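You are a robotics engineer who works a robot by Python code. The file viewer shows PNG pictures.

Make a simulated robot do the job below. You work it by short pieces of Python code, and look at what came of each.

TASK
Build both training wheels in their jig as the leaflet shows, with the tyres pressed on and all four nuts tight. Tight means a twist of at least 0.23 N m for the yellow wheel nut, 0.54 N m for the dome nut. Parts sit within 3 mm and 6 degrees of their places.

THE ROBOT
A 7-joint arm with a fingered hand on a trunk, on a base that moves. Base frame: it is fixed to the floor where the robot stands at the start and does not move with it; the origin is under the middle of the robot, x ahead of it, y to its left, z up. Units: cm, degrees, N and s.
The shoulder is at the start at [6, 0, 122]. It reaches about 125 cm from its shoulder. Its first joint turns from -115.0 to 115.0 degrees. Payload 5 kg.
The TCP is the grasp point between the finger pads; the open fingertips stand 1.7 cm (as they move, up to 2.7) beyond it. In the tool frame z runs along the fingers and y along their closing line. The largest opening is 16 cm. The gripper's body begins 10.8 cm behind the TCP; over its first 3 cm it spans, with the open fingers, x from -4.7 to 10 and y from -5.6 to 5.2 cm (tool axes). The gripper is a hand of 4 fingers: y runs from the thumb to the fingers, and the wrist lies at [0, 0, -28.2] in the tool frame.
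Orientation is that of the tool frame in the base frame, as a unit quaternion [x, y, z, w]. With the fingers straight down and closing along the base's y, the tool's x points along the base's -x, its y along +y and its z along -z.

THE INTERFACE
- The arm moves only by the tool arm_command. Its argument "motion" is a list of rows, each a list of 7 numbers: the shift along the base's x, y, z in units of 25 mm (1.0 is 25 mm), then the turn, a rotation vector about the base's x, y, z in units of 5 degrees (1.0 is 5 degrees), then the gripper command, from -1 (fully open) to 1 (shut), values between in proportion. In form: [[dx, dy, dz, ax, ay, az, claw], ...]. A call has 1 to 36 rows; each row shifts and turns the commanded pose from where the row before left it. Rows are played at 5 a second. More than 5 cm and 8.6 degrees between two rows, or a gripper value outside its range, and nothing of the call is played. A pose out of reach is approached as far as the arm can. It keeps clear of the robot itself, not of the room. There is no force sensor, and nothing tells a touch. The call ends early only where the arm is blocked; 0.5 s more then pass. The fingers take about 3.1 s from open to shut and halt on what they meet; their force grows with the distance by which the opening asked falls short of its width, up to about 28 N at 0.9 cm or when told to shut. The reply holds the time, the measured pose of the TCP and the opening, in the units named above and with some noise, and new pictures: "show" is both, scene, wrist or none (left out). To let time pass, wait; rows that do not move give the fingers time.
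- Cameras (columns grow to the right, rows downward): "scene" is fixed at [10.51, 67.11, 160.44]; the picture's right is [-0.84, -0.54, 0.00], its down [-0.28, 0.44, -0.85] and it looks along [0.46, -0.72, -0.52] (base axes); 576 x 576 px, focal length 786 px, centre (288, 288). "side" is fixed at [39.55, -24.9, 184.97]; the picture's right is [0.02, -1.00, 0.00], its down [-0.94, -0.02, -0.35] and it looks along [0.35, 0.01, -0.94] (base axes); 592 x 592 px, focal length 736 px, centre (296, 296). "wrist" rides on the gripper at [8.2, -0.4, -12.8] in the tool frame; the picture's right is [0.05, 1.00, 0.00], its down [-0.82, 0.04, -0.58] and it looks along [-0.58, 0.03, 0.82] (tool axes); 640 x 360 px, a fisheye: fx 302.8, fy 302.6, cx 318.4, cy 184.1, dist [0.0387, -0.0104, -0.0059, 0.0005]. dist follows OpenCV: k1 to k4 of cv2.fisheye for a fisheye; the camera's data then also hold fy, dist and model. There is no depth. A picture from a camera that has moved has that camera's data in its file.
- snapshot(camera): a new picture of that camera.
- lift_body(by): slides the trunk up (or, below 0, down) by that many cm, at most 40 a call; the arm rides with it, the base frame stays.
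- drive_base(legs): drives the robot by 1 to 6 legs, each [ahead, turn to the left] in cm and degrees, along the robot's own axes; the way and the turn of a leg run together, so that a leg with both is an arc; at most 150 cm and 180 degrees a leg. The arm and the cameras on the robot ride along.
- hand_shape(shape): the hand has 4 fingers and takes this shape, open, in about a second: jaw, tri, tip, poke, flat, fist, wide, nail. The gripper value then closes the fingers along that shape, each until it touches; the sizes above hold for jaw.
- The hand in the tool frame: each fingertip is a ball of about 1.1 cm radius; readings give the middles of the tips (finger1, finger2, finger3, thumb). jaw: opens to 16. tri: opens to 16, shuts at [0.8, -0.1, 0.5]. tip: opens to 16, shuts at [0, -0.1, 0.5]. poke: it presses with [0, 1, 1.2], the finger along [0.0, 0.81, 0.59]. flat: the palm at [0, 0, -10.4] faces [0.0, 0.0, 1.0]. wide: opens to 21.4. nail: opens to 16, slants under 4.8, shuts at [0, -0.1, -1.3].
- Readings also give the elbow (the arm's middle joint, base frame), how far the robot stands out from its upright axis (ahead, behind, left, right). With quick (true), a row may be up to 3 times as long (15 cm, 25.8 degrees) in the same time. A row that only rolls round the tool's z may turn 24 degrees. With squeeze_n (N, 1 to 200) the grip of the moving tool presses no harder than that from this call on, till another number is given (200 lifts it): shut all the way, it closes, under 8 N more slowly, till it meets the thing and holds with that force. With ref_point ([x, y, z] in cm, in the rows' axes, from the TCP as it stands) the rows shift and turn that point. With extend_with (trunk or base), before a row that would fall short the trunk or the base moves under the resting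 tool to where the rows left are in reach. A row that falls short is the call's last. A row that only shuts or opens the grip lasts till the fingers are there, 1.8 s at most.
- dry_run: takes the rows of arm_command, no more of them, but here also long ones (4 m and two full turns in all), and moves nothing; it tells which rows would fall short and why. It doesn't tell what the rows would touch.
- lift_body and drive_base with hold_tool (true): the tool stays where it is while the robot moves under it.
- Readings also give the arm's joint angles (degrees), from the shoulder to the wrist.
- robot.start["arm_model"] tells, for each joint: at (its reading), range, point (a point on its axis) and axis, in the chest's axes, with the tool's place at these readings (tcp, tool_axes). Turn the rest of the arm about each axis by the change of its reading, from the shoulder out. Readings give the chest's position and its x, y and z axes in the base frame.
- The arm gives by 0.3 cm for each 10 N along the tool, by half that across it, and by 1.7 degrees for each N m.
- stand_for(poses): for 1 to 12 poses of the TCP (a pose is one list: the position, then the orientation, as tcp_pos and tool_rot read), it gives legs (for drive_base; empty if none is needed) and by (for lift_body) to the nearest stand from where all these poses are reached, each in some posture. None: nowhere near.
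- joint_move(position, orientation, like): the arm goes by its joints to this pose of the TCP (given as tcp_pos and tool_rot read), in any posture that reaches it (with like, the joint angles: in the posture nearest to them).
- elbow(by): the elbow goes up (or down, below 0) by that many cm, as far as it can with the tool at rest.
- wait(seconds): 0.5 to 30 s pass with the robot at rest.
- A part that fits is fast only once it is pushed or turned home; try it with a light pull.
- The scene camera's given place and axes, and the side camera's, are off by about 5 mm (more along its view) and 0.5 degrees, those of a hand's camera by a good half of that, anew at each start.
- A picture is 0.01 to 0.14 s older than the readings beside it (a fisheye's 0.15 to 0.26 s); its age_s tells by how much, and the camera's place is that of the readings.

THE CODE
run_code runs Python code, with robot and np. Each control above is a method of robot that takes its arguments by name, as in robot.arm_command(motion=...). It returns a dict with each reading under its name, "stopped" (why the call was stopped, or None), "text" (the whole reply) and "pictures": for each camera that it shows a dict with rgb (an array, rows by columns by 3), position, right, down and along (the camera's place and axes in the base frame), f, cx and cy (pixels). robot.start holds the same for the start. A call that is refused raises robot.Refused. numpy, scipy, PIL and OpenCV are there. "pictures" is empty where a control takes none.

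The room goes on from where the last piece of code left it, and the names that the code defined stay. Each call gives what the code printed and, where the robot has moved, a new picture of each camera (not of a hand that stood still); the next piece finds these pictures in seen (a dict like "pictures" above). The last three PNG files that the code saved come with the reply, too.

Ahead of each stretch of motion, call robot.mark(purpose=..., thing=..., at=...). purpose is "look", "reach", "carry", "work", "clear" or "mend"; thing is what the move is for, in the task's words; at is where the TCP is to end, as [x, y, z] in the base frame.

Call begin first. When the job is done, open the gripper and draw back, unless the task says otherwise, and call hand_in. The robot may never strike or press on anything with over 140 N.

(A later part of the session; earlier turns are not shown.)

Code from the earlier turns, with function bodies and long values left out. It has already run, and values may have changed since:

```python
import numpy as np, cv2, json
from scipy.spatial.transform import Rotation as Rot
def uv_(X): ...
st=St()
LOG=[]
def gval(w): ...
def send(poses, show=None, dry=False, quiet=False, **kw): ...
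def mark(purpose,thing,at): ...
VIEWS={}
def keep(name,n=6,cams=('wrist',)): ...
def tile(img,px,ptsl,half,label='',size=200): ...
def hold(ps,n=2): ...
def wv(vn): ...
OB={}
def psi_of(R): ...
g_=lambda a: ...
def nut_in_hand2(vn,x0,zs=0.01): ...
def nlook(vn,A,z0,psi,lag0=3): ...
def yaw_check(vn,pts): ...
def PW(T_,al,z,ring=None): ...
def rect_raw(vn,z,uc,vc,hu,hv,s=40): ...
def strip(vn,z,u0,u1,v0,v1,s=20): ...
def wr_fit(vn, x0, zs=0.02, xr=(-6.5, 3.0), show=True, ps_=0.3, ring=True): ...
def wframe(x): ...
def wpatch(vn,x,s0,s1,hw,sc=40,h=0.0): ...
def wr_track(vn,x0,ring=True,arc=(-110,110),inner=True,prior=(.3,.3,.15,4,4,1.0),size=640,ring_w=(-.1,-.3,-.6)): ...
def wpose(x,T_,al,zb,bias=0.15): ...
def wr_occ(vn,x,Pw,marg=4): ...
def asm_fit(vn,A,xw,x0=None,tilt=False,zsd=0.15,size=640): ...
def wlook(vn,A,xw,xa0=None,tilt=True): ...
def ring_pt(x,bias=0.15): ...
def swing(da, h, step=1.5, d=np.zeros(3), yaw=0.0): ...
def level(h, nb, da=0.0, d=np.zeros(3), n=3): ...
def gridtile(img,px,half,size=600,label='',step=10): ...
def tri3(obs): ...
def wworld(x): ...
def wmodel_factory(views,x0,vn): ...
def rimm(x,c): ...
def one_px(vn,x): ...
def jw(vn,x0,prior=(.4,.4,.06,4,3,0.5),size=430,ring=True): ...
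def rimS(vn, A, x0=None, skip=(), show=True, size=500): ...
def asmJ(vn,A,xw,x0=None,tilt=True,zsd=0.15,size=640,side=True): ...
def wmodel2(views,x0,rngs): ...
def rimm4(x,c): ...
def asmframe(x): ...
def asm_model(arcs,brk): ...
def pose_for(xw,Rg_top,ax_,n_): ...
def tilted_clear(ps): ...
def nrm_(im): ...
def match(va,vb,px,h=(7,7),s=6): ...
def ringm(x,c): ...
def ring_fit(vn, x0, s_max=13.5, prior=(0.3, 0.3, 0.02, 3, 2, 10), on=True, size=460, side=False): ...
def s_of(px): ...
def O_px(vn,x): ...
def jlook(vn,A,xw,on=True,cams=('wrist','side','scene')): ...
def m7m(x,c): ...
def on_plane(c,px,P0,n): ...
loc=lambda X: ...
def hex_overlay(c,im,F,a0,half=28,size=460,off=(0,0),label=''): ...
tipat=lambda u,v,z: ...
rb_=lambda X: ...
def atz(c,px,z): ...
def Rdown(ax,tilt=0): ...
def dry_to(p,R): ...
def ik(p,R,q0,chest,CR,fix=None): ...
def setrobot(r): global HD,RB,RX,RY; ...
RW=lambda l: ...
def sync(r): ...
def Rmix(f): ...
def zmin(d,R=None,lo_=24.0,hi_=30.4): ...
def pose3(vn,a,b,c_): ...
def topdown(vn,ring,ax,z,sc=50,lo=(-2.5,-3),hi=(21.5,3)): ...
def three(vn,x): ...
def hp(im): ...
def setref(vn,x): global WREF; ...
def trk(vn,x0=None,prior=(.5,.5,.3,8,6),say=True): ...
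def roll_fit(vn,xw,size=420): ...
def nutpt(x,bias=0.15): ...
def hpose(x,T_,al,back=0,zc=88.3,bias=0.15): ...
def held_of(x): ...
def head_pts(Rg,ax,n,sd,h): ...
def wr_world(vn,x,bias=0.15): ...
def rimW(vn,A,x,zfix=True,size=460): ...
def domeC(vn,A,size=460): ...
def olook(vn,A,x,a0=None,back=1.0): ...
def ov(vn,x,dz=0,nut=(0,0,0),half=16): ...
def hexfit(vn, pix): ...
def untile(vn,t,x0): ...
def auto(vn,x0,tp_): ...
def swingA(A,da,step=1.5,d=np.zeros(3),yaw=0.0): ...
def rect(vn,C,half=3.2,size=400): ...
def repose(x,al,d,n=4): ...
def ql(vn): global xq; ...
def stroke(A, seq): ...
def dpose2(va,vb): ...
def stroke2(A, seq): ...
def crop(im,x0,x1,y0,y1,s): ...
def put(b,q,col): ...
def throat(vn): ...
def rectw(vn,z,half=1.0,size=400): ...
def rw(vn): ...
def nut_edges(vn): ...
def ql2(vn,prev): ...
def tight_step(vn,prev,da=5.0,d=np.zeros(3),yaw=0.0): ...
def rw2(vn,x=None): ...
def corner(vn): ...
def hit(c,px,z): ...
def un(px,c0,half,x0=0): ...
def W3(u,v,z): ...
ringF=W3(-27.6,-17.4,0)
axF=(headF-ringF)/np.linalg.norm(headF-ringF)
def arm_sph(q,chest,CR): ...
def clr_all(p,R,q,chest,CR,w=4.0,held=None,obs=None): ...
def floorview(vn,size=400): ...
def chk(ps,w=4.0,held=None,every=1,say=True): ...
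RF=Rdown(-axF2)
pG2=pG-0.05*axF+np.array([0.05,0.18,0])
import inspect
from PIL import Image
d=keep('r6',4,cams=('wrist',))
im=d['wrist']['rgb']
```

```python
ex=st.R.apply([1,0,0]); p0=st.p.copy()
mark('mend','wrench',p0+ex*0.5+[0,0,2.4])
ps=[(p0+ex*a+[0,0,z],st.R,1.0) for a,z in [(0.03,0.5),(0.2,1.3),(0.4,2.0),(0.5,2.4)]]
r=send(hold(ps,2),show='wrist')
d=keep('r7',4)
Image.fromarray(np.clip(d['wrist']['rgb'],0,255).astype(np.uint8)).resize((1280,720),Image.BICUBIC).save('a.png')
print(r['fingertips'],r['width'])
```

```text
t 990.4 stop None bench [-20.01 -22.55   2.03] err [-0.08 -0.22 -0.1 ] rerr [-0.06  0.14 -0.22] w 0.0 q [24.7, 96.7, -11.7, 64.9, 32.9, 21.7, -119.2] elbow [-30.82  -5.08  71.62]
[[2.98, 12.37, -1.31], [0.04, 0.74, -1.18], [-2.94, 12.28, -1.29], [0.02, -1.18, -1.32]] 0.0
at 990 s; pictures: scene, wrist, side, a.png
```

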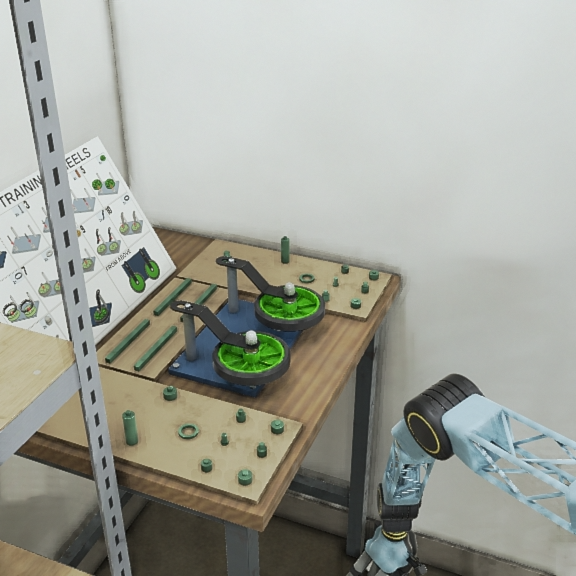

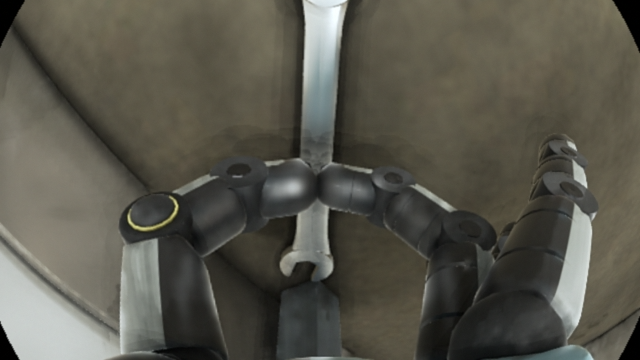

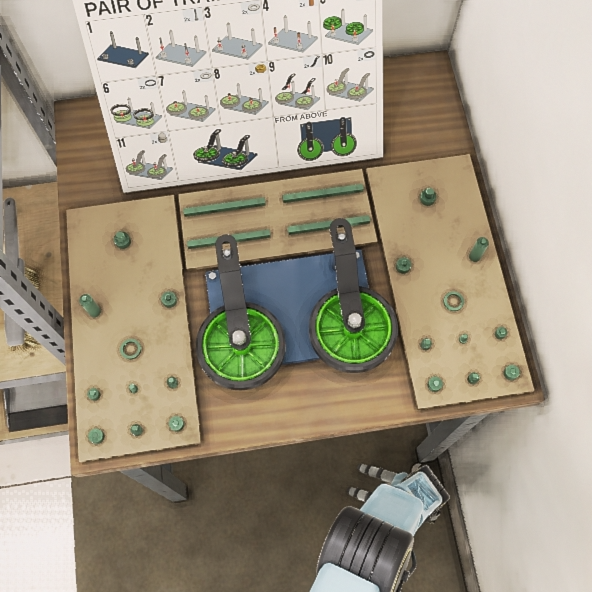

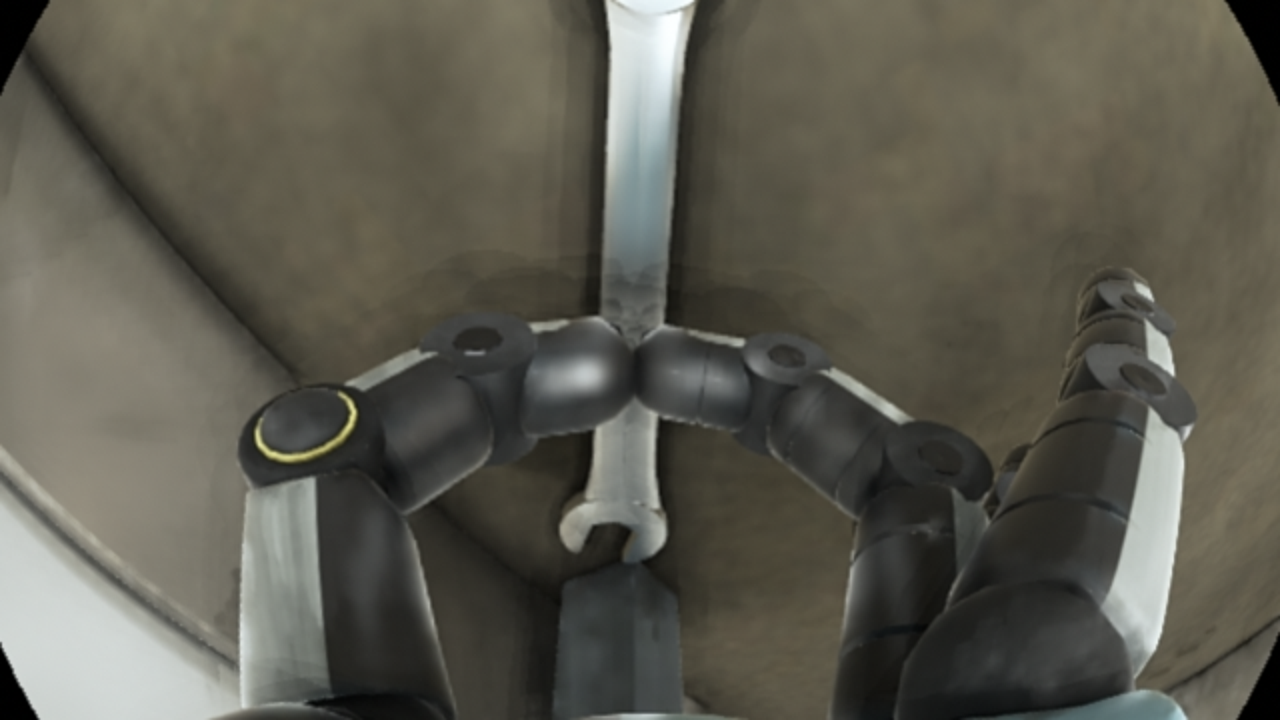

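```python
for i,l in enumerate(LOG):
    b=uv_(np.array(l['cmd']))
    if l['t']>640 and (b[2]<83.5):
        print(i,l['t'],np.round(b,2),'meas z %.2f'%l['tcp'][2],'w',l['w'],'psi %.0f'%psi_of(l['R']))
for k,v in VIEWS.items():
    r=v['r']
    if r.get('shape')=='nail' : print(k,r['t'],np.round(uv_(v['cmd']),2),r['tcp_pos'][2],r['width'],r['fingertips'])
```

```text
8, -2.0, -1.36]]
o2 843.0 [-48.29  30.16  30.17] 30.97 2.79 [[3.05, 12.44, -1.48], [0.0, 2.42, -1.2], [-2.93, 12.45, -1.48], [-0.04, -2.71, -1.43]]
o3 844.3 [-48.22  30.18  30.15] 30.33 2.79 [[3.05, 12.44, -1.48], [0.0, 2.42, -1.2], [-2.93, 12.45, -1.48], [-0.04, -2.71, -1.43]]
o4 848.0 [-48.22  30.18  31.83] 31.87 0.71 [[3.06, 9.3, 0.46], [-0.02, 1.34, -1.19], [-3.01, 9.51, 0.55], [0.05, -2.03, -1.22]]
o5 851.1 [-41.26  42.32  34.33] 34.34 0.65 [[3.06, 9.3, 0.46], [-0.08, 1.33, -1.06], [-3.02, 9.4, 0.51], [0.05, -2.03, -1.22]]
o6 853.1 [-41.26  42.32  34.33] 34.34 0.64 [[3.06, 9.3, 0.46], [0.01, 1.47, -0.97], [-3.02, 9.4, 0.51], [0.07, -1.94, -1.25]]
o7 858.2 [-30.43  57.16  76.  ] 76.0 0.61 [[3.06, 9.3, 0.46], [-0.02, 1.27, -1.02], [-3.02, 9.4, 0.51], [0.07, -1.94, -1.25]]
o8 865.5 [-10.73  17.84  98.51] 98.51 0.61 [[3.06, 9.3, 0.46], [-0.02, 1.27, -1.02], [-3.02, 9.4, 0.51], [0.07, -1.94, -1.25]]
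o9 869.4 [-10.5   -0.4   80.82] 80.83 0.61 [[3.06, 9.3, 0.46], [-0.02, 1.27, -1.02], [-3.02, 9.4, 0.51], [0.07, -1.94, -1.25]]
p1 872.9 [-10.53  -0.4   80.08] 80.13 2.74 [[3.0, 12.43, -1.4], [0.03, 2.37, -1.08], [-2.95, 12.52, -1.52], [-0.04, -2.7, -1.4]]
p2 873.6 [-10.45  -0.4   79.95] 80.1 2.74 [[3.0, 12.43, -1.4], [0.03, 2.37, -1.08], [-2.95, 12.52, -1.52], [-0.04, -2.7, -1.4]]
p3 878.5 [-10.45  -0.4   81.45] 81.47 0.56 [[2.96, 9.93, 0.13], [-0.01, 1.4, -1.0], [-2.98, 9.83, 0.13], [0.01, -1.84, -1.34]]
q1 882.9 [-11.75  -6.22  88.09] 87.99 0.54 [[2.99, 9.46, 0.34], [-0.01, 1.4, -1.0], [-2.99, 9.45, 0.48], [0.01, -1.84, -1.34]]
q2 884.6 [-10.55  -6.3   88.26] 88.1 0.54 [[2.99, 9.46, 0.34], [-0.01, 1.4, -1.0], [-2.99, 9.45, 0.48], [0.01, -1.84, -1.34]]
q2b 884.6 [-10.55  -6.3   88.26] 88.1 0.54 [[2.99, 9.46, 0.34], [-0.01, 1.4, -1.0], [-2.99, 9.45, 0.48], [0.01, -1.84, -1.34]]
q3 886.1 [-9.75 -6.28 88.26] 88.08 0.52 [[2.99, 9.46, 0.34], [-0.01, 1.4, -1.0], [-2.99, 9.45, 0.48], [0.01, -1.84, -1.34]]
q3b 886.1 [-9.75 -6.28 88.26] 88.08 0.52 [[2.99, 9.46, 0.34], [-0.01, 1.4, -1.0], [-2.99, 9.45, 0.48], [0.01, -1.84, -1.34]]
q4 887.5 [-9.61 -5.63 88.26] 88.13 0.52 [[2.99, 9.46, 0.34], [-0.01, 1.4, -1.0], [-2.99, 9.45, 0.48], [0.01, -1.84, -1.34]]
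q4b 887.5 [-9.61 -5.63 88.26] 88.13 0.52 [[2.99, 9.46, 0.34], [-0.01, 1.4, -1.0], [-2.99, 9.45, 0.48], [0.01, -1.84, -1.34]]
q5 897.1 [-10.36  -5.54  88.46] 88.26 0.4 [[2.99, 9.46, 0.34], [0.05, 1.21, -1.11], [-2.99, 9.45, 0.48], [-0.06, -2.0, -1.15]]
q5b 897.1 [-10.36  -5.54  88.46] 88.26 0.4 [[2.99, 9.46, 0.34], [0.05, 1.21, -1.11], [-2.99, 9.45, 0.48], [-0.06, -2.0, -1.15]]
q6 898.9 [-10.34  -5.77  88.32] 88.24 0.44 [[2.99, 9.46, 0.34], [-0.05, 1.14, -1.27], [-2.99, 9.45, 0.48], [-0.06, -2.0, -1.15]]
q7 900.8 [-9.64 -5.4  88.27] 88.27 0.37 [[2.99, 9.46, 0.34], [-0.04, 1.16, -1.21], [-2.99, 9.45, 0.48], [-0.06, -2.0, -1.15]]
q8 902.9 [-10.31  -4.25  88.37] 88.21 0.38 [[2.99, 9.46, 0.34], [-0.04, 1.16, -1.21], [-2.99, 9.45, 0.48], [-0.06, -2.0, -1.15]]
q9 904.7 [-10.28  -5.33  88.37] 88.2 0.37 [[2.99, 9.46, 0.34], [0.04, 1.36, -1.07], [-2.99, 9.45, 0.48], [-0.06, -2.0, -1.15]]
q10 906.2 [-10.32  -5.44  88.61] 88.44 0.37 [[2.99, 9.46, 0.34], [0.04, 1.36, -1.07], [-2.99, 9.45, 0.48], [-0.04, -1.99, -1.21]]
q11 907.9 [-9.74 -5.53 88.46] 88.4 0.35 [[2.99, 9.46, 0.34], [-0.04, 1.28, -1.06], [-2.99, 9.45, 0.48], [-0.05, -1.88, -1.21]]
q12 910.0 [-9.31 -5.48 88.5 ] 88.34 0.28 [[2.99, 9.46, 0.34], [-0.01, 1.4, -0.96], [-2.99, 9.45, 0.48], [0.0, -1.85, -1.32]]
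q13 911.5 [-10.22  -5.75  88.5 ] 88.45 0.3 [[2.99, 9.46, 0.34], [-0.01, 1.4, -0.96], [-2.99, 9.45, 0.48], [0.0, -1.85, -1.32]]
q14 912.9 [-10.32  -5.83  89.  ] 88.75 0.31 [[2.99, 9.46, 0.34], [0.05, 1.39, -0.92], [-2.99, 9.45, 0.48], [0.0, -1.85, -1.32]]
q15 915.6 [-10.27  -5.57  89.17] 89.2 0.31 [[2.99, 9.46, 0.34], [0.05, 1.39, -0.92], [-2.99, 9.45, 0.48], [0.0, -1.85, -1.32]]
q16 917.9 [-8.96 -5.47 89.43] 89.29 0.34 [[2.99, 9.46, 0.34], [0.04, 1.23, -0.98], [-2.99, 9.45, 0.48], [0.0, -1.85, -1.32]]
q17 919.6 [-9.01 -5.34 88.63] 88.67 0.37 [[2.99, 9.46, 0.34], [0.04, 1.23, -0.98], [-2.99, 9.45, 0.48], [-0.04, -1.87, -1.24]]
q17b 919.6 [-9.01 -5.34 88.63] 88.67 0.37 [[2.99, 9.46, 0.34], [0.04, 1.23, -0.98], [-2.99, 9.45, 0.48], [-0.04, -1.87, -1.24]]
q18 921.4 [-9.18 -6.03 88.53] 88.34 0.42 [[2.99, 9.46, 0.34], [0.04, 1.23, -0.98], [-2.99, 9.45, 0.48], [-0.04, -1.87, -1.24]]
q19 928.1 [-9.26 -6.17 88.39] 88.27 0.46 [[2.99, 9.46, 0.34], [-0.01, 1.23, -1.09], [-2.99, 9.45, 0.48], [-0.06, -1.82, -1.18]]
q20 929.9 [-9.24 -6.69 88.27] 88.17 0.47 [[2.99, 9.46, 0.34], [-0.01, 1.23, -1.09], [-2.99, 9.45, 0.48], [0.06, -2.01, -1.2]]
q20b 929.9 [-9.24 -6.69 88.27] 88.17 0.47 [[2.99, 9.46, 0.34], [-0.01, 1.23, -1.09], [-2.99, 9.45, 0.48], [0.06, -2.01, -1.2]]
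q21 931.6 [-9.3  -7.31 88.16] 88.02 0.48 [[2.99, 9.46, 0.34], [-0.01, 1.23, -1.09], [-2.99, 9.45, 0.48], [0.06, -2.01, -1.2]]
q22 933.3 [-9.32 -7.93 88.16] 88.21 0.47 [[2.99, 9.46, 0.34], [0.0, 1.23, -1.04], [-2.99, 9.45, 0.48], [0.06, -2.01, -1.2]]
q23 936.2 [-8.85 -5.02 88.21] 88.21 0.47 [[2.99, 9.46, 0.34], [0.08, 1.29, -1.16], [-2.99, 9.45, 0.48], [0.06, -2.01, -1.2]]
q24 937.7 [-8.5  -4.15 88.21] 88.34 0.47 [[2.99, 9.46, 0.34], [0.08, 1.29, -1.16], [-2.99, 9.45, 0.48], [0.06, -2.01, -1.2]]
q25 939.2 [-8.06 -3.32 88.21] 88.28 0.47 [[2.99, 9.46, 0.34], [0.08, 1.29, -1.16], [-2.99, 9.45, 0.48], [0.06, -2.01, -1.2]]
q26 940.7 [-7.63 -2.67 88.21] 88.23 0.48 [[2.99, 9.46, 0.34], [0.08, 1.29, -1.16], [-2.99, 9.45, 0.48], [-0.02, -1.87, -1.19]]
q27 942.2 [-7.15 -2.06 88.21] 88.05 0.48 [[2.99, 9.46, 0.34], [0.08, 1.29, -1.16], [-2.99, 9.45, 0.48], [-0.02, -1.87, -1.19]]
q27b 942.2 [-7.15 -2.06 88.21] 88.05 0.48 [[2.99, 9.46, 0.34], [0.08, 1.29, -1.16], [-2.99, 9.45, 0.48], [-0.02, -1.87, -1.19]]
q28 943.7 [-6.43 -1.65 88.21] 88.29 0.46 [[2.99, 9.46, 0.34], [0.03, 1.45, -1.13], [-2.99, 9.45, 0.48], [-0.03, -1.81, -1.31]]
q29 945.2 [-5.83 -1.28 88.21] 88.1 0.47 [[2.99, 9.46, 0.34], [0.03, 1.45, -1.13], [-2.99, 9.45, 0.48], [-0.03, -1.81, -1.31]]
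q30 946.7 [-5.23 -0.89 88.21] 88.21 0.65 [[2.99, 9.46, 0.34], [-0.02, 1.73, -1.01], [-2.99, 9.45, 0.48], [0.1, -1.7, -1.28]]
q31 948.4 [-6.21 -1.15 88.46] 88.3 0.64 [[2.99, 9.46, 0.34], [-0.06, 1.54, -1.03], [-2.99, 9.45, 0.48], [0.1, -1.7, -1.28]]
q32 950.1 [-6.74 -1.77 88.81] 88.73 0.56 [[2.99, 9.46, 0.34], [-0.01, 1.53, -0.99], [-2.99, 9.45, 0.48], [0.03, -1.79, -1.31]]
q33 951.4 [-6.6  -1.62 89.11] 89.04 0.52 [[2.99, 9.46, 0.34], [0.04, 1.52, -1.06], [-2.99, 9.45, 0.48], [-0.06, -1.72, -1.18]]
q34 952.9 [-7.03 -2.07 89.11] 89.0 0.45 [[2.99, 9.46, 0.34], [-0.05, 1.34, -1.11], [-2.99, 9.45, 0.48], [-0.06, -1.72, -1.18]]
q35 954.4 [-7.42 -2.54 89.11] 89.1 0.45 [[2.99, 9.46, 0.34], [-0.05, 1.34, -1.11], [-2.99, 9.45, 0.48], [-0.06, -1.72, -1.18]]
q36 955.9 [-7.69 -2.94 88.94] 88.92 0.44 [[2.99, 9.46, 0.34], [-0.05, 1.34, -1.11], [-2.99, 9.45, 0.48], [0.03, -1.88, -1.2]]
q37 957.4 [-7.94 -3.36 88.94] 88.83 0.39 [[2.99, 9.46, 0.34], [-0.03, 1.27, -1.16], [-2.99, 9.45, 0.48], [0.03, -1.88, -1.2]]
q37b 957.4 [-7.94 -3.36 88.94] 88.83 0.39 [[2.99, 9.46, 0.34], [-0.03, 1.27, -1.16], [-2.99, 9.45, 0.48], [0.03, -1.88, -1.2]]
q38 961.3 [-7.76 -3.08 89.22] 89.05 0.35 [[2.99, 9.46, 0.34], [-0.03, 1.27, -1.16], [-2.99, 9.45, 0.48], [0.03, -1.88, -1.2]]
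q38b 961.3 [-7.76 -3.08 89.22] 89.05 0.35 [[2.99, 9.46, 0.34], [-0.03, 1.27, -1.16], [-2.99, 9.45, 0.48], [0.03, -1.88, -1.2]]
q39 963.2 [-8.15 -3.74 89.09] 89.1 0.38 [[2.99, 9.46, 0.34], [-0.03, 1.27, -1.16], [-2.99, 9.45, 0.48], [0.03, -1.88, -1.2]]
q40 964.6 [-8.36 -4.15 89.09] 88.98 0.31 [[2.99, 9.46, 0.34], [0.03, 1.42, -1.05], [-2.99, 9.45, 0.48], [-0.06, -1.78, -1.2]]
q41 966.6 [-8.15 -3.78 89.45] 89.44 0.0 [[3.01, 9.38, 0.51], [-0.01, 0.47, -1.34], [-2.99, 9.45, 0.48], [0.06, -1.05, -1.68]]
r0 966.6 [-8.15 -3.78 89.45] 89.44 0.0 [[3.01, 9.38, 0.51], [-0.01, 0.47, -1.34], [-2.99, 9.45, 0.48], [0.06, -1.05, -1.68]]
r1b 969.4 [-30.49   0.26  89.31] 89.31 0.0 [[3.01, 9.38, 0.51], [-0.01, 0.47, -1.34], [-2.99, 9.45, 0.48], [0.06, -1.05, -1.68]]
at 990 s; pictures: none, as the robot has not moved
```

```python
for i,l in enumerate(LOG):
    b=uv_(np.array(l['cmd']))
    if l['t']>600 and (b[2]<82.5):
        print(i,l['t'],np.round(b,2),'meas z %.2f'%l['tcp'][2],'w',l['w'],'psi %.0f'%psi_of(l['R']))
for k in ['o3','p2','r5','r6']:
    r=VIEWS[k]['r']; print(k,r['t'],r['tcp_pos'][2],r['width'],r['fingertips'])
ims=[np.clip(VIEWS[k]['wrist']['rgb'],0,255).astype(np.uint8)[110:270,200:440] for k in ['o3','o4','p2','p3','r6','r7']]
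G=np.vstack([np.hstack(ims[0:2]),np.hstack(ims[2:4]),np.hstack(ims[4:6])])
Image.fromarray(G).resize((G.shape[1]*5//2,G.shape[0]*5//2),Image.BICUBIC).save('a.png')
```

```text
337 737.8 [-10.54  -0.35  80.1 ] meas z 80.06 w 2.81 psi 89
338 739.6 [-10.54  -0.35  80.1 ] meas z 80.04 w 1.06 psi 89
339 741.3 [-10.54  -0.35  81.6 ] meas z 81.43 w 0.72 psi 89
372 833.6 [-47.63  31.76  33.7 ] meas z 33.78 w 2.91 psi -120
373 835.5 [-47.46  31.62  30.1 ] meas z 30.33 w 2.95 psi -120
374 837.6 [-47.46  31.62  30.1 ] meas z 30.36 w 0.78 psi -120
375 839.2 [-47.46  31.62  31.12] meas z 31.13 w 0.74 psi -120
376 839.7 [-47.46  31.62  30.32] meas z 31.09 w 0.74 psi -120
377 841.4 [-47.46  31.62  30.32] meas z 31.12 w 2.76 psi -120
378 843.0 [-48.29  30.16  30.17] meas z 30.97 w 2.79 psi -120
379 844.3 [-48.22  30.18  30.15] meas z 30.33 w 2.79 psi -120
380 846.2 [-48.22  30.18  30.15] meas z 30.35 w 0.77 psi -120
381 848.0 [-48.22  30.18  31.83] meas z 31.87 w 0.71 psi -120
382 851.1 [-41.26  42.32  34.33] meas z 34.34 w 0.65 psi -120
383 858.2 [-30.43  57.16  76.  ] meas z 76.00 w 0.61 psi -180
384 869.4 [-10.5   -0.4   80.82] meas z 80.83 w 0.61 psi 89
385 871.1 [-10.5   -0.4   80.77] meas z 80.88 w 2.74 psi 89
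386 871.6 [-10.5   -0.4   80.77] meas z 80.88 w 2.74 psi 89
387 872.9 [-10.53  -0.4   80.08] meas z 80.13 w 2.74 psi 89
388 873.6 [-10.45  -0.4   79.95] meas z 80.10 w 2.74 psi 89
389 875.3 [-10.45  -0.4   79.95] meas z 80.15 w 1.0 psi 89
390 876.8 [-10.45  -0.4   81.45] meas z 81.48 w 0.74 psi 89
391 878.5 [-10.45  -0.4   81.45] meas z 81.47 w 0.56 psi 89
433 980.9 [-27.07 -14.61  20.66] meas z 20.55 w 3.73 psi -97
434 983.7 [-19.79 -23.24   6.5 ] meas z 6.47 w 3.73 psi -37
435 985.6 [-19.53 -22.84   1.6 ] meas z 1.63 w 2.86 psi -35
436 987.4 [-19.49 -22.64  -0.15] meas z -0.17 w 2.9 psi -35
437 988.7 [-19.49 -22.64  -0.27] meas z -0.14 w 1.3 psi -35
438 990.4 [-19.9  -22.35   2.13] meas z 2.15 w 0.0 psi -35
o3 844.3 30.33 2.79 [[3.05, 12.44, -1.48], [0.0, 2.42, -1.2], [-2.93, 12.45, -1.48], [-0.04, -2.71, -1.43]]
p2 873.6 80.1 2.74 [[3.0, 12.43, -1.4], [0.03, 2.37, -1.08], [-2.95, 12.52, -1.52], [-0.04, -2.7, -1.4]]
r5 988.7 -0.14 1.3 [[3.02, 12.45, -1.57], [-0.06, 1.55, -1.3], [-2.98, 12.52, -1.57], [0.02, -2.04, -1.42]]
r6 988.7 -0.14 1.3 [[3.02, 12.45, -1.57], [-0.06, 1.55, -1.3], [-2.98, 12.52, -1.57], [0.02, -2.04, -1.42]]
at 990 s; pictures: a.png
```

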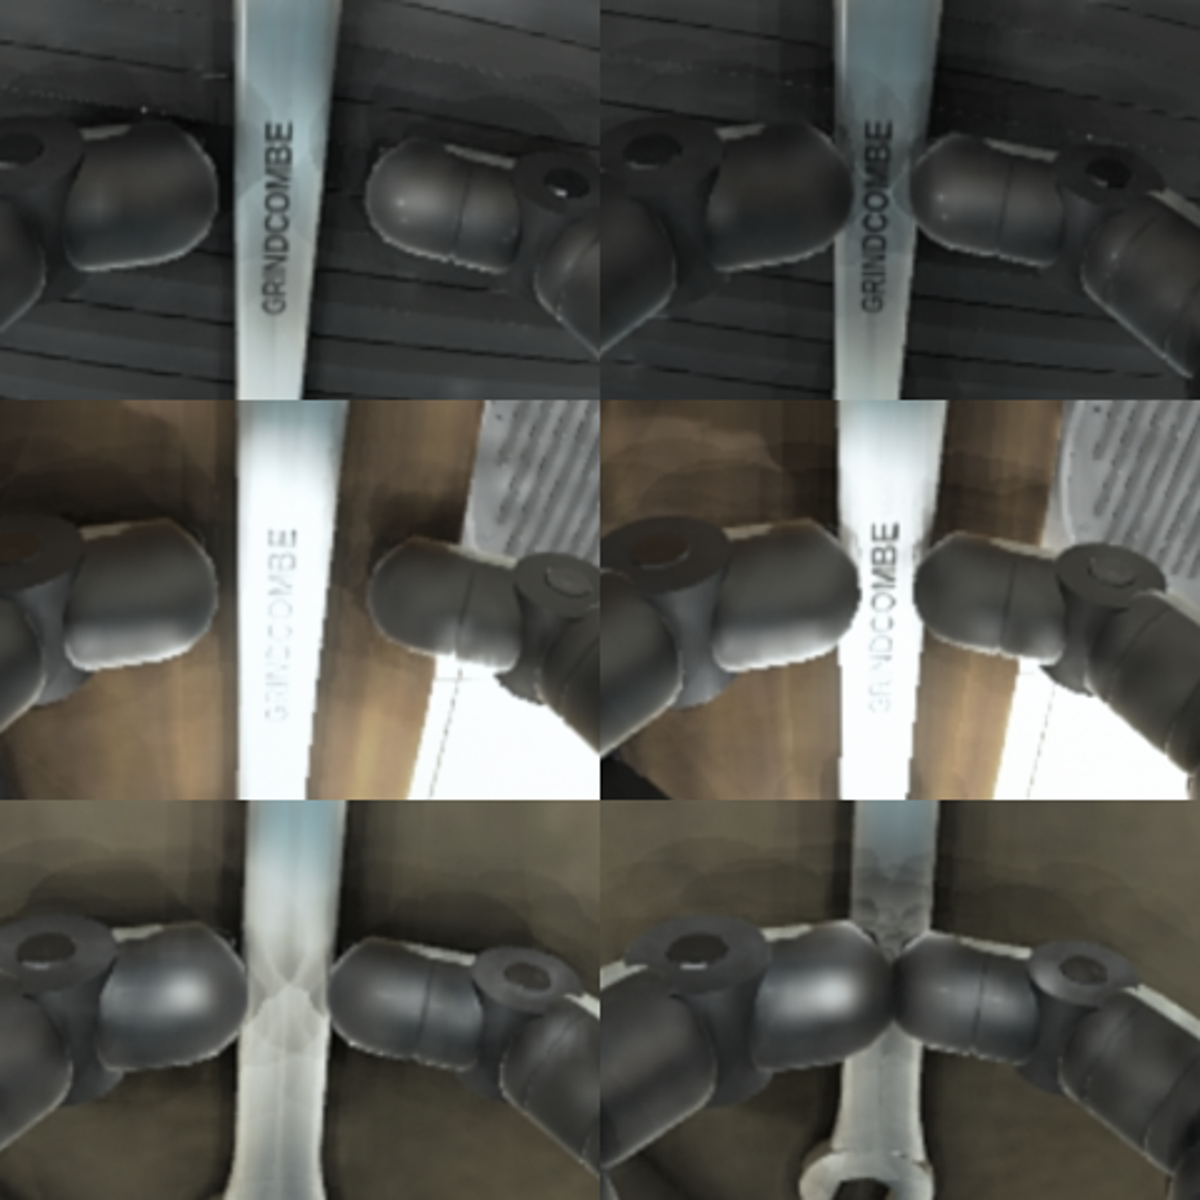

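```python
import linecache
ks=[k for k in linecache.cache if k.startswith('code')]
print(len(ks),ks[-3:])
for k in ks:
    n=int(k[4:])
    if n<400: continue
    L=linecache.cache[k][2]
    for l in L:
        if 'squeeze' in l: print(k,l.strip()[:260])
```

```text
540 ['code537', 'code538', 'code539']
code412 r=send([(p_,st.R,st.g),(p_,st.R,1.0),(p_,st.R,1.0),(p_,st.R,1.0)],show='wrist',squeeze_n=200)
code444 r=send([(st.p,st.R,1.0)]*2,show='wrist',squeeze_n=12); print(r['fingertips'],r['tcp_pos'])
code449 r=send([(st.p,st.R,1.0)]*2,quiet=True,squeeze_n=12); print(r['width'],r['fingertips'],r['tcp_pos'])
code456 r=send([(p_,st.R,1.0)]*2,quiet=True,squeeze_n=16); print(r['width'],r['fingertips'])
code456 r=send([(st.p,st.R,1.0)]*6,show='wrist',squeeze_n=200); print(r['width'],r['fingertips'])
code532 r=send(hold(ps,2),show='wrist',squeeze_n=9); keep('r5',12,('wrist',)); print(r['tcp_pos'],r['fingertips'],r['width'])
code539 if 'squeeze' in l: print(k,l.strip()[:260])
at 990 s; pictures: none, as the robot has not moved
```

```python
for k in ['g2','g3','g4','g5','n8','n9','o1','o3','o4','p2','p3','r3','r4','r5','r7']:
    r=VIEWS[k]['r']; print(k,r['t'],'cmd %.2f'%VIEWS[k]['cmd'][2],r['tcp_pos'][2],r['width'],r['fingertips'])
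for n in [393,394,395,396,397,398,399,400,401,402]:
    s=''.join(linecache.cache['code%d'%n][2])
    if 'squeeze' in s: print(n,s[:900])
T=[g_(topdown(v,ringF,axF,0.65,sc=50)) for v in ('r3','r4','r6','r7')]
Image.fromarray(np.vstack(T)).save('a.png')
```

```text
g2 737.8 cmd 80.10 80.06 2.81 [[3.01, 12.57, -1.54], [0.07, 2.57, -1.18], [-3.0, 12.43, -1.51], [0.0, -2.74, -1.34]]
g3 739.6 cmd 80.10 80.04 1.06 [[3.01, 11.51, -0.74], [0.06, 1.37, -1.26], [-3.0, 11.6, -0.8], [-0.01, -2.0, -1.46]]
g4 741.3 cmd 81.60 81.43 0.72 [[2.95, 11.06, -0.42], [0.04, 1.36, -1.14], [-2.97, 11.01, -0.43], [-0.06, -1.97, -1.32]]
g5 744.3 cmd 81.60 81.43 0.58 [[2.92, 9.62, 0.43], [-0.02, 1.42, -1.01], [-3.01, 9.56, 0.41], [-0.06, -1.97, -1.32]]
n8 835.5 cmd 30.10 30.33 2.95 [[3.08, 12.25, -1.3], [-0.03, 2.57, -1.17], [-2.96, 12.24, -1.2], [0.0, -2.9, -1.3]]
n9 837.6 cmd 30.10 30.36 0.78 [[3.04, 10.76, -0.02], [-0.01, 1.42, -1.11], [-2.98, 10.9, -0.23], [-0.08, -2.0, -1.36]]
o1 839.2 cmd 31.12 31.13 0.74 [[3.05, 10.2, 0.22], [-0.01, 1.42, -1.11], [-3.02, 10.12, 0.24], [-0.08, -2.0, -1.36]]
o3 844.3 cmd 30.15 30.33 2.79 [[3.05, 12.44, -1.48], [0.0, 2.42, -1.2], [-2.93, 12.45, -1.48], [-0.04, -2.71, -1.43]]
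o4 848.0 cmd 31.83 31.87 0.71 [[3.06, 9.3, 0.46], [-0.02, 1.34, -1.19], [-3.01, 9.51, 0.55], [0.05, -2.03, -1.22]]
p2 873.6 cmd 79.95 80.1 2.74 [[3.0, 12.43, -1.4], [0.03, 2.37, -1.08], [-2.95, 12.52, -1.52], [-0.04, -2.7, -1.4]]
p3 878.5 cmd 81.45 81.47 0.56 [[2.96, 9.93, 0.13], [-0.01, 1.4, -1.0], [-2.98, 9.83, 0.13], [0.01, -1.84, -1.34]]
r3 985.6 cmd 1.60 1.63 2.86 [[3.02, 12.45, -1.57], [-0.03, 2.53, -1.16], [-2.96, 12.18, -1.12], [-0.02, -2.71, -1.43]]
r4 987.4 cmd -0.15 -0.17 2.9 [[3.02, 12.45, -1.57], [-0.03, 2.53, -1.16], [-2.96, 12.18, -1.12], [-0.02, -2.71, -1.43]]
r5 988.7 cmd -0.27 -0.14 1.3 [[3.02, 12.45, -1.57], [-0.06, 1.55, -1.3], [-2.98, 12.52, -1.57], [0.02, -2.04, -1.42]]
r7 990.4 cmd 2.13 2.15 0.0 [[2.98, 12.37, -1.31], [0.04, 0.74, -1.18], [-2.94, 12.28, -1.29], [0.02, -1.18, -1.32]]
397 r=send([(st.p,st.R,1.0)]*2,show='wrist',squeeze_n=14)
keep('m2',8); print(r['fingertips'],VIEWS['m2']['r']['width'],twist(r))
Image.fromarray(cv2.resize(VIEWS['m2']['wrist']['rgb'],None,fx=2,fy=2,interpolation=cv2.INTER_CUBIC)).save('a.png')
at 990 s; pictures: a.png
```

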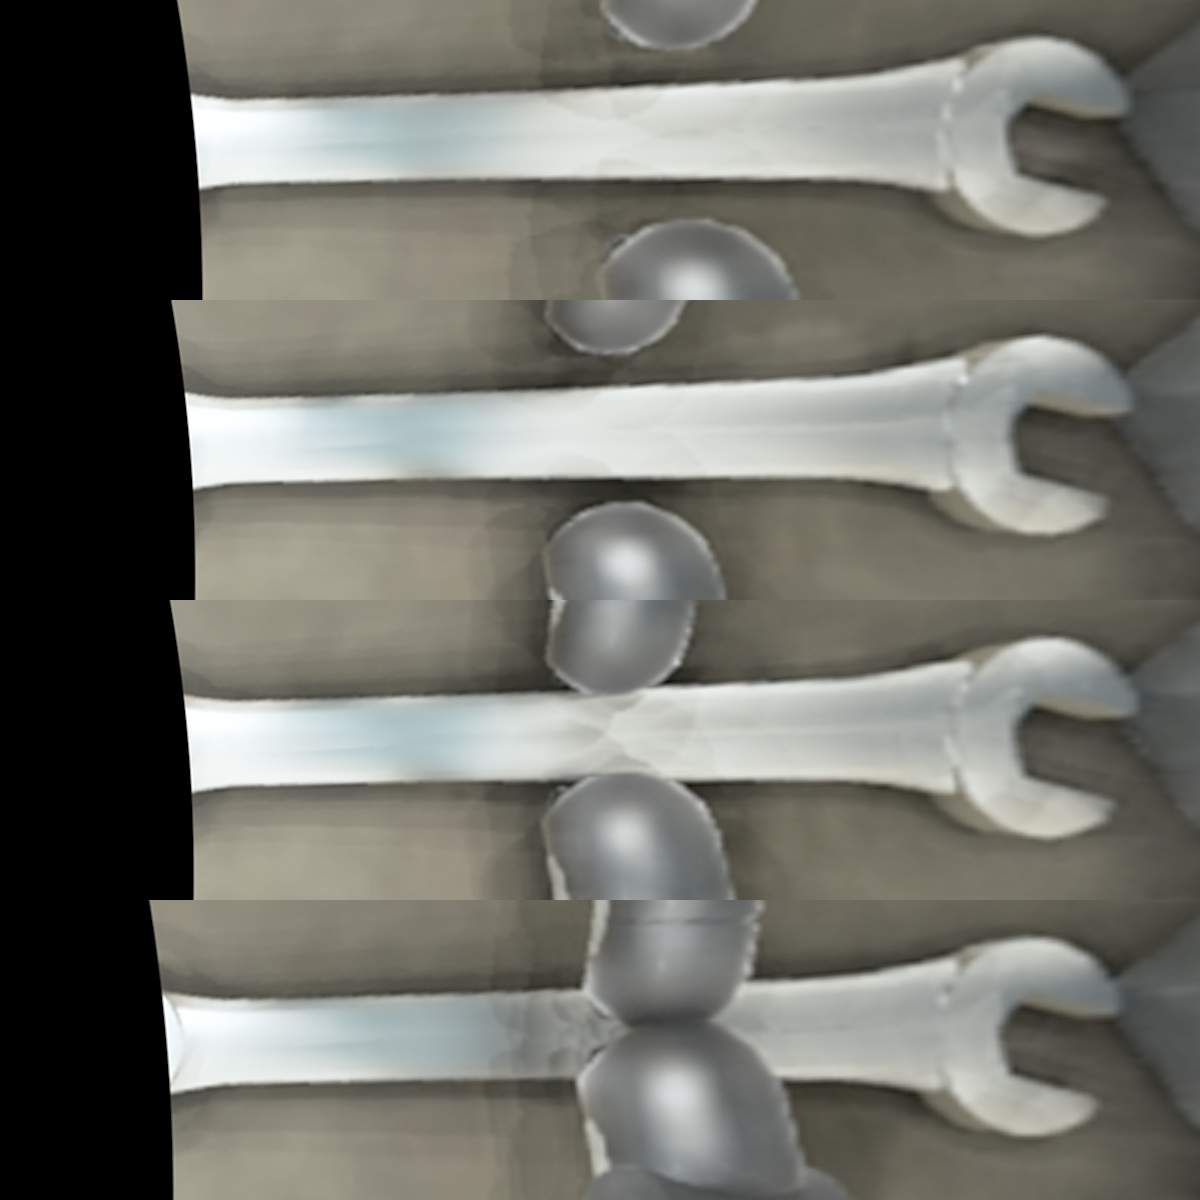

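```python
RF2=RF*Rot.from_rotvec([-2,0,0],degrees=True)
mark('mend','wrench',pG2+[0,0,-0.33])
g=gval(2.9); p0=st.p.copy(); R0=st.R; rv=(RF2*R0.inv()).as_rotvec()
ps=[]
for f,z in ((0.3,2.0),(0.6,1.75),(0.85,1.45),(1,1.1),(1,0.6),(1,0.15),(1,-0.15),(1,-0.33)):
    ps.append(((p0*(1-f)+pG2*f)*[1,1,0]+[0,0,z],Rot.from_rotvec(rv*f)*R0,g))
print(send(ps,dry=True)[:100])
r=send(hold(ps,2),show='wrist'); keep('r8',6); print(r['tcp_pos'],r['fingertips'],r['width'])
Image.fromarray(np.vstack([g_(topdown(v,ringF,axF,0.65,sc=50)) for v in ('r4','r8')])).save('a.png')
```

```text
every row is in reach
fingertips at the last pose, as now bent (base frame): [[58.6, -37.7, 1.3], [5
t 992.5 stop None bench [-19.5 -22.8  -0.1] err [ 0.03 -0.16  0.23] rerr [-0.25  0.24 -0.01] w 2.98 q [26.4, 99.9, -10.8, 59.6, 32.2, 23.7, -119.5] elbow [-32.06  -5.83  68.94]
[56.19, -50.11, -0.16] [[3.06, 12.51, -1.43], [0.01, 2.49, -1.23], [-3.03, 12.25, -1.28], [-0.01, -2.69, -1.48]] 2.98
at 993 s; pictures: scene, wrist, side, a.png
```

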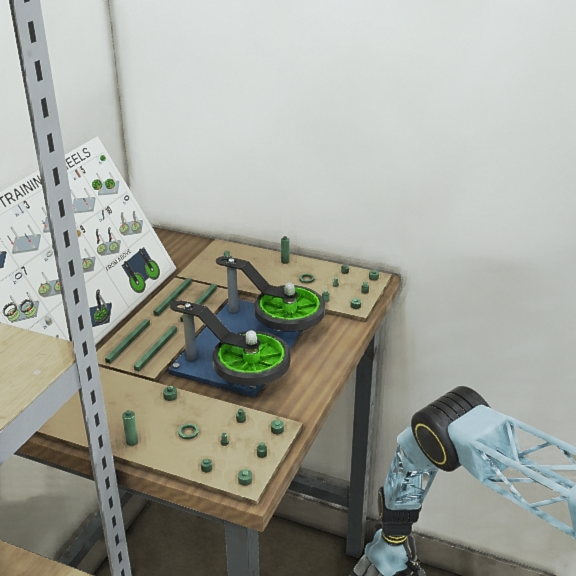

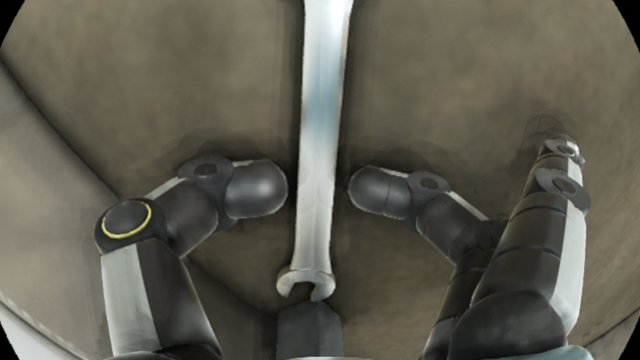

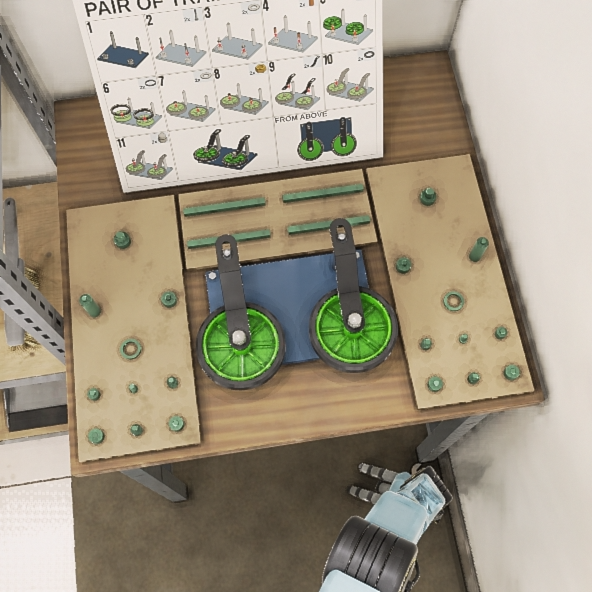

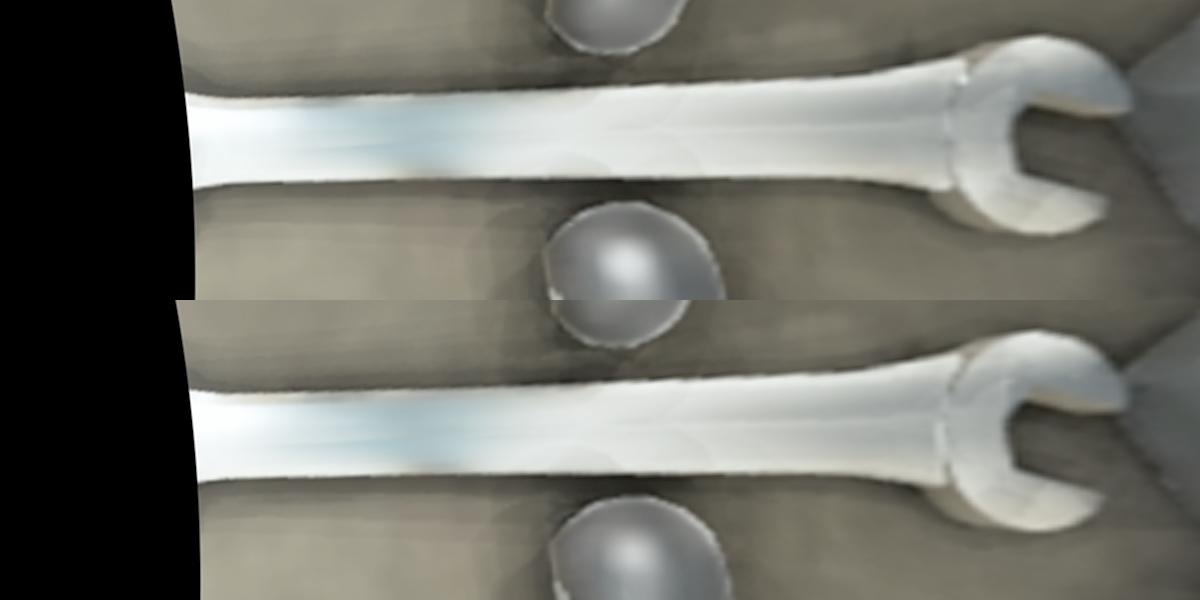

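```python
r=send([(st.p,st.R,1.0)]*4,show='wrist',squeeze_n=16); keep('r9',6); print(r['tcp_pos'],r['fingertips'],r['width'])
Image.fromarray(np.hstack([tile(g_(wv(v)[1]),(318,180),[],70,v,400) for v in ('g3','r6','r9')]).astype(np.uint8)).save('b.png')
```

```text
t 994.5 stop None bench [-19.48 -22.99  -0.17] err [ 0.08 -0.35  0.16] rerr [-0.19  0.06  0.02] w 1.22 q [26.6, 99.9, -10.7, 59.6, 32.1, 23.8, -119.7] elbow [-32.14  -5.89  69.21]
[56.22, -50.13, -0.14] [[2.93, 11.75, -0.81], [-0.01, 1.44, -1.1], [-3.04, 11.62, -0.8], [-0.02, -2.01, -1.56]] 1.22
at 995 s; pictures: scene, wrist, side, b.png
```

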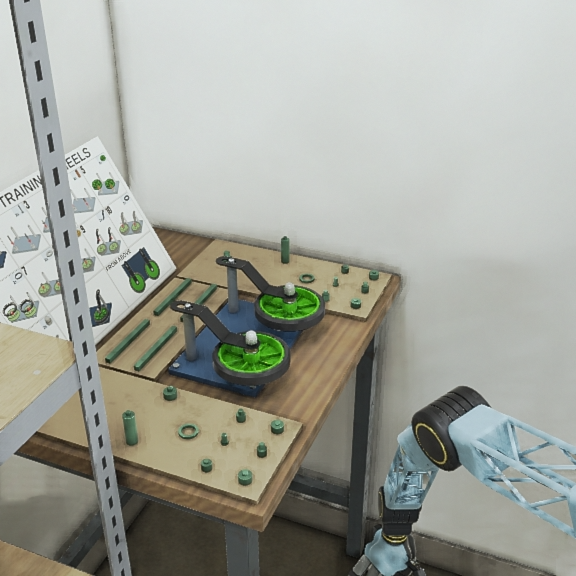

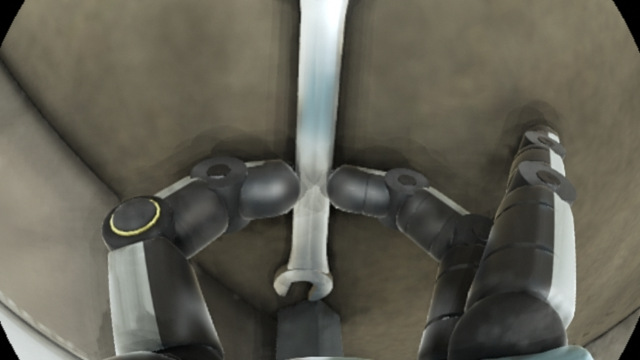

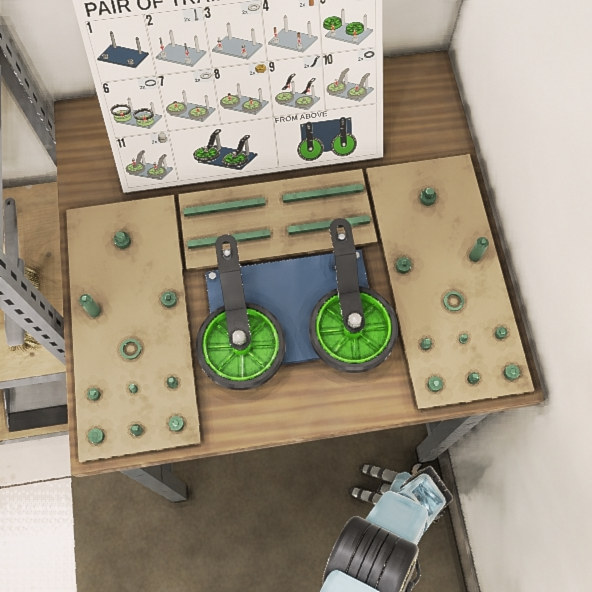

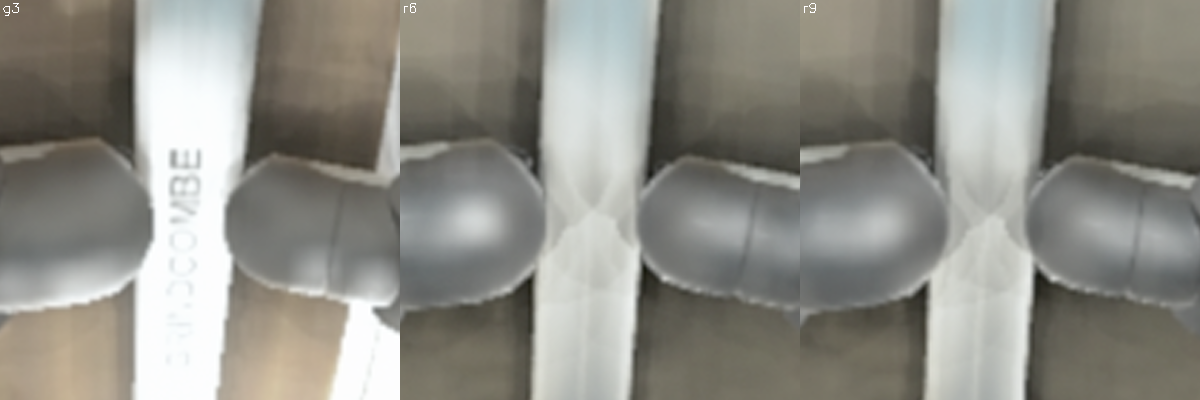

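```python
p0=st.p.copy(); ex=st.R.apply([1,0,0])
ps=[(p0+[0,0,dz]+ex*a,st.R,1.0) for dz,a in ((0.2,0),(0.4,0),(0.65,0.02),(1.0,0.06),(1.4,0.12),(1.8,0.2),(2.1,0.25))]
r=send(hold(ps,3),show='wrist'); keep('r10',6); print(r['tcp_pos'],r['fingertips'],r['width'])
Image.fromarray(np.clip(VIEWS['r10']['wrist']['rgb'],0,255).astype(np.uint8)).resize((1280,720),Image.BICUBIC).save('a.png')
```

```text
t 997.0 stop None bench [-19.95 -22.71   1.69] err [-0.21 -0.25 -0.08] rerr [-0.1   0.16  0.04] w 0.63 q [26.8, 97.2, -9.8, 63.5, 31.8, 22.6, -120.4] elbow [-31.45  -6.4   71.29]
[55.9, -50.03, 1.71] [[2.98, 9.9, 0.36], [-0.02, 1.45, -1.05], [-2.99, 10.58, -0.13], [-0.02, -1.9, -1.32]] 0.63
at 997 s; pictures: scene, wrist, side, a.png
```

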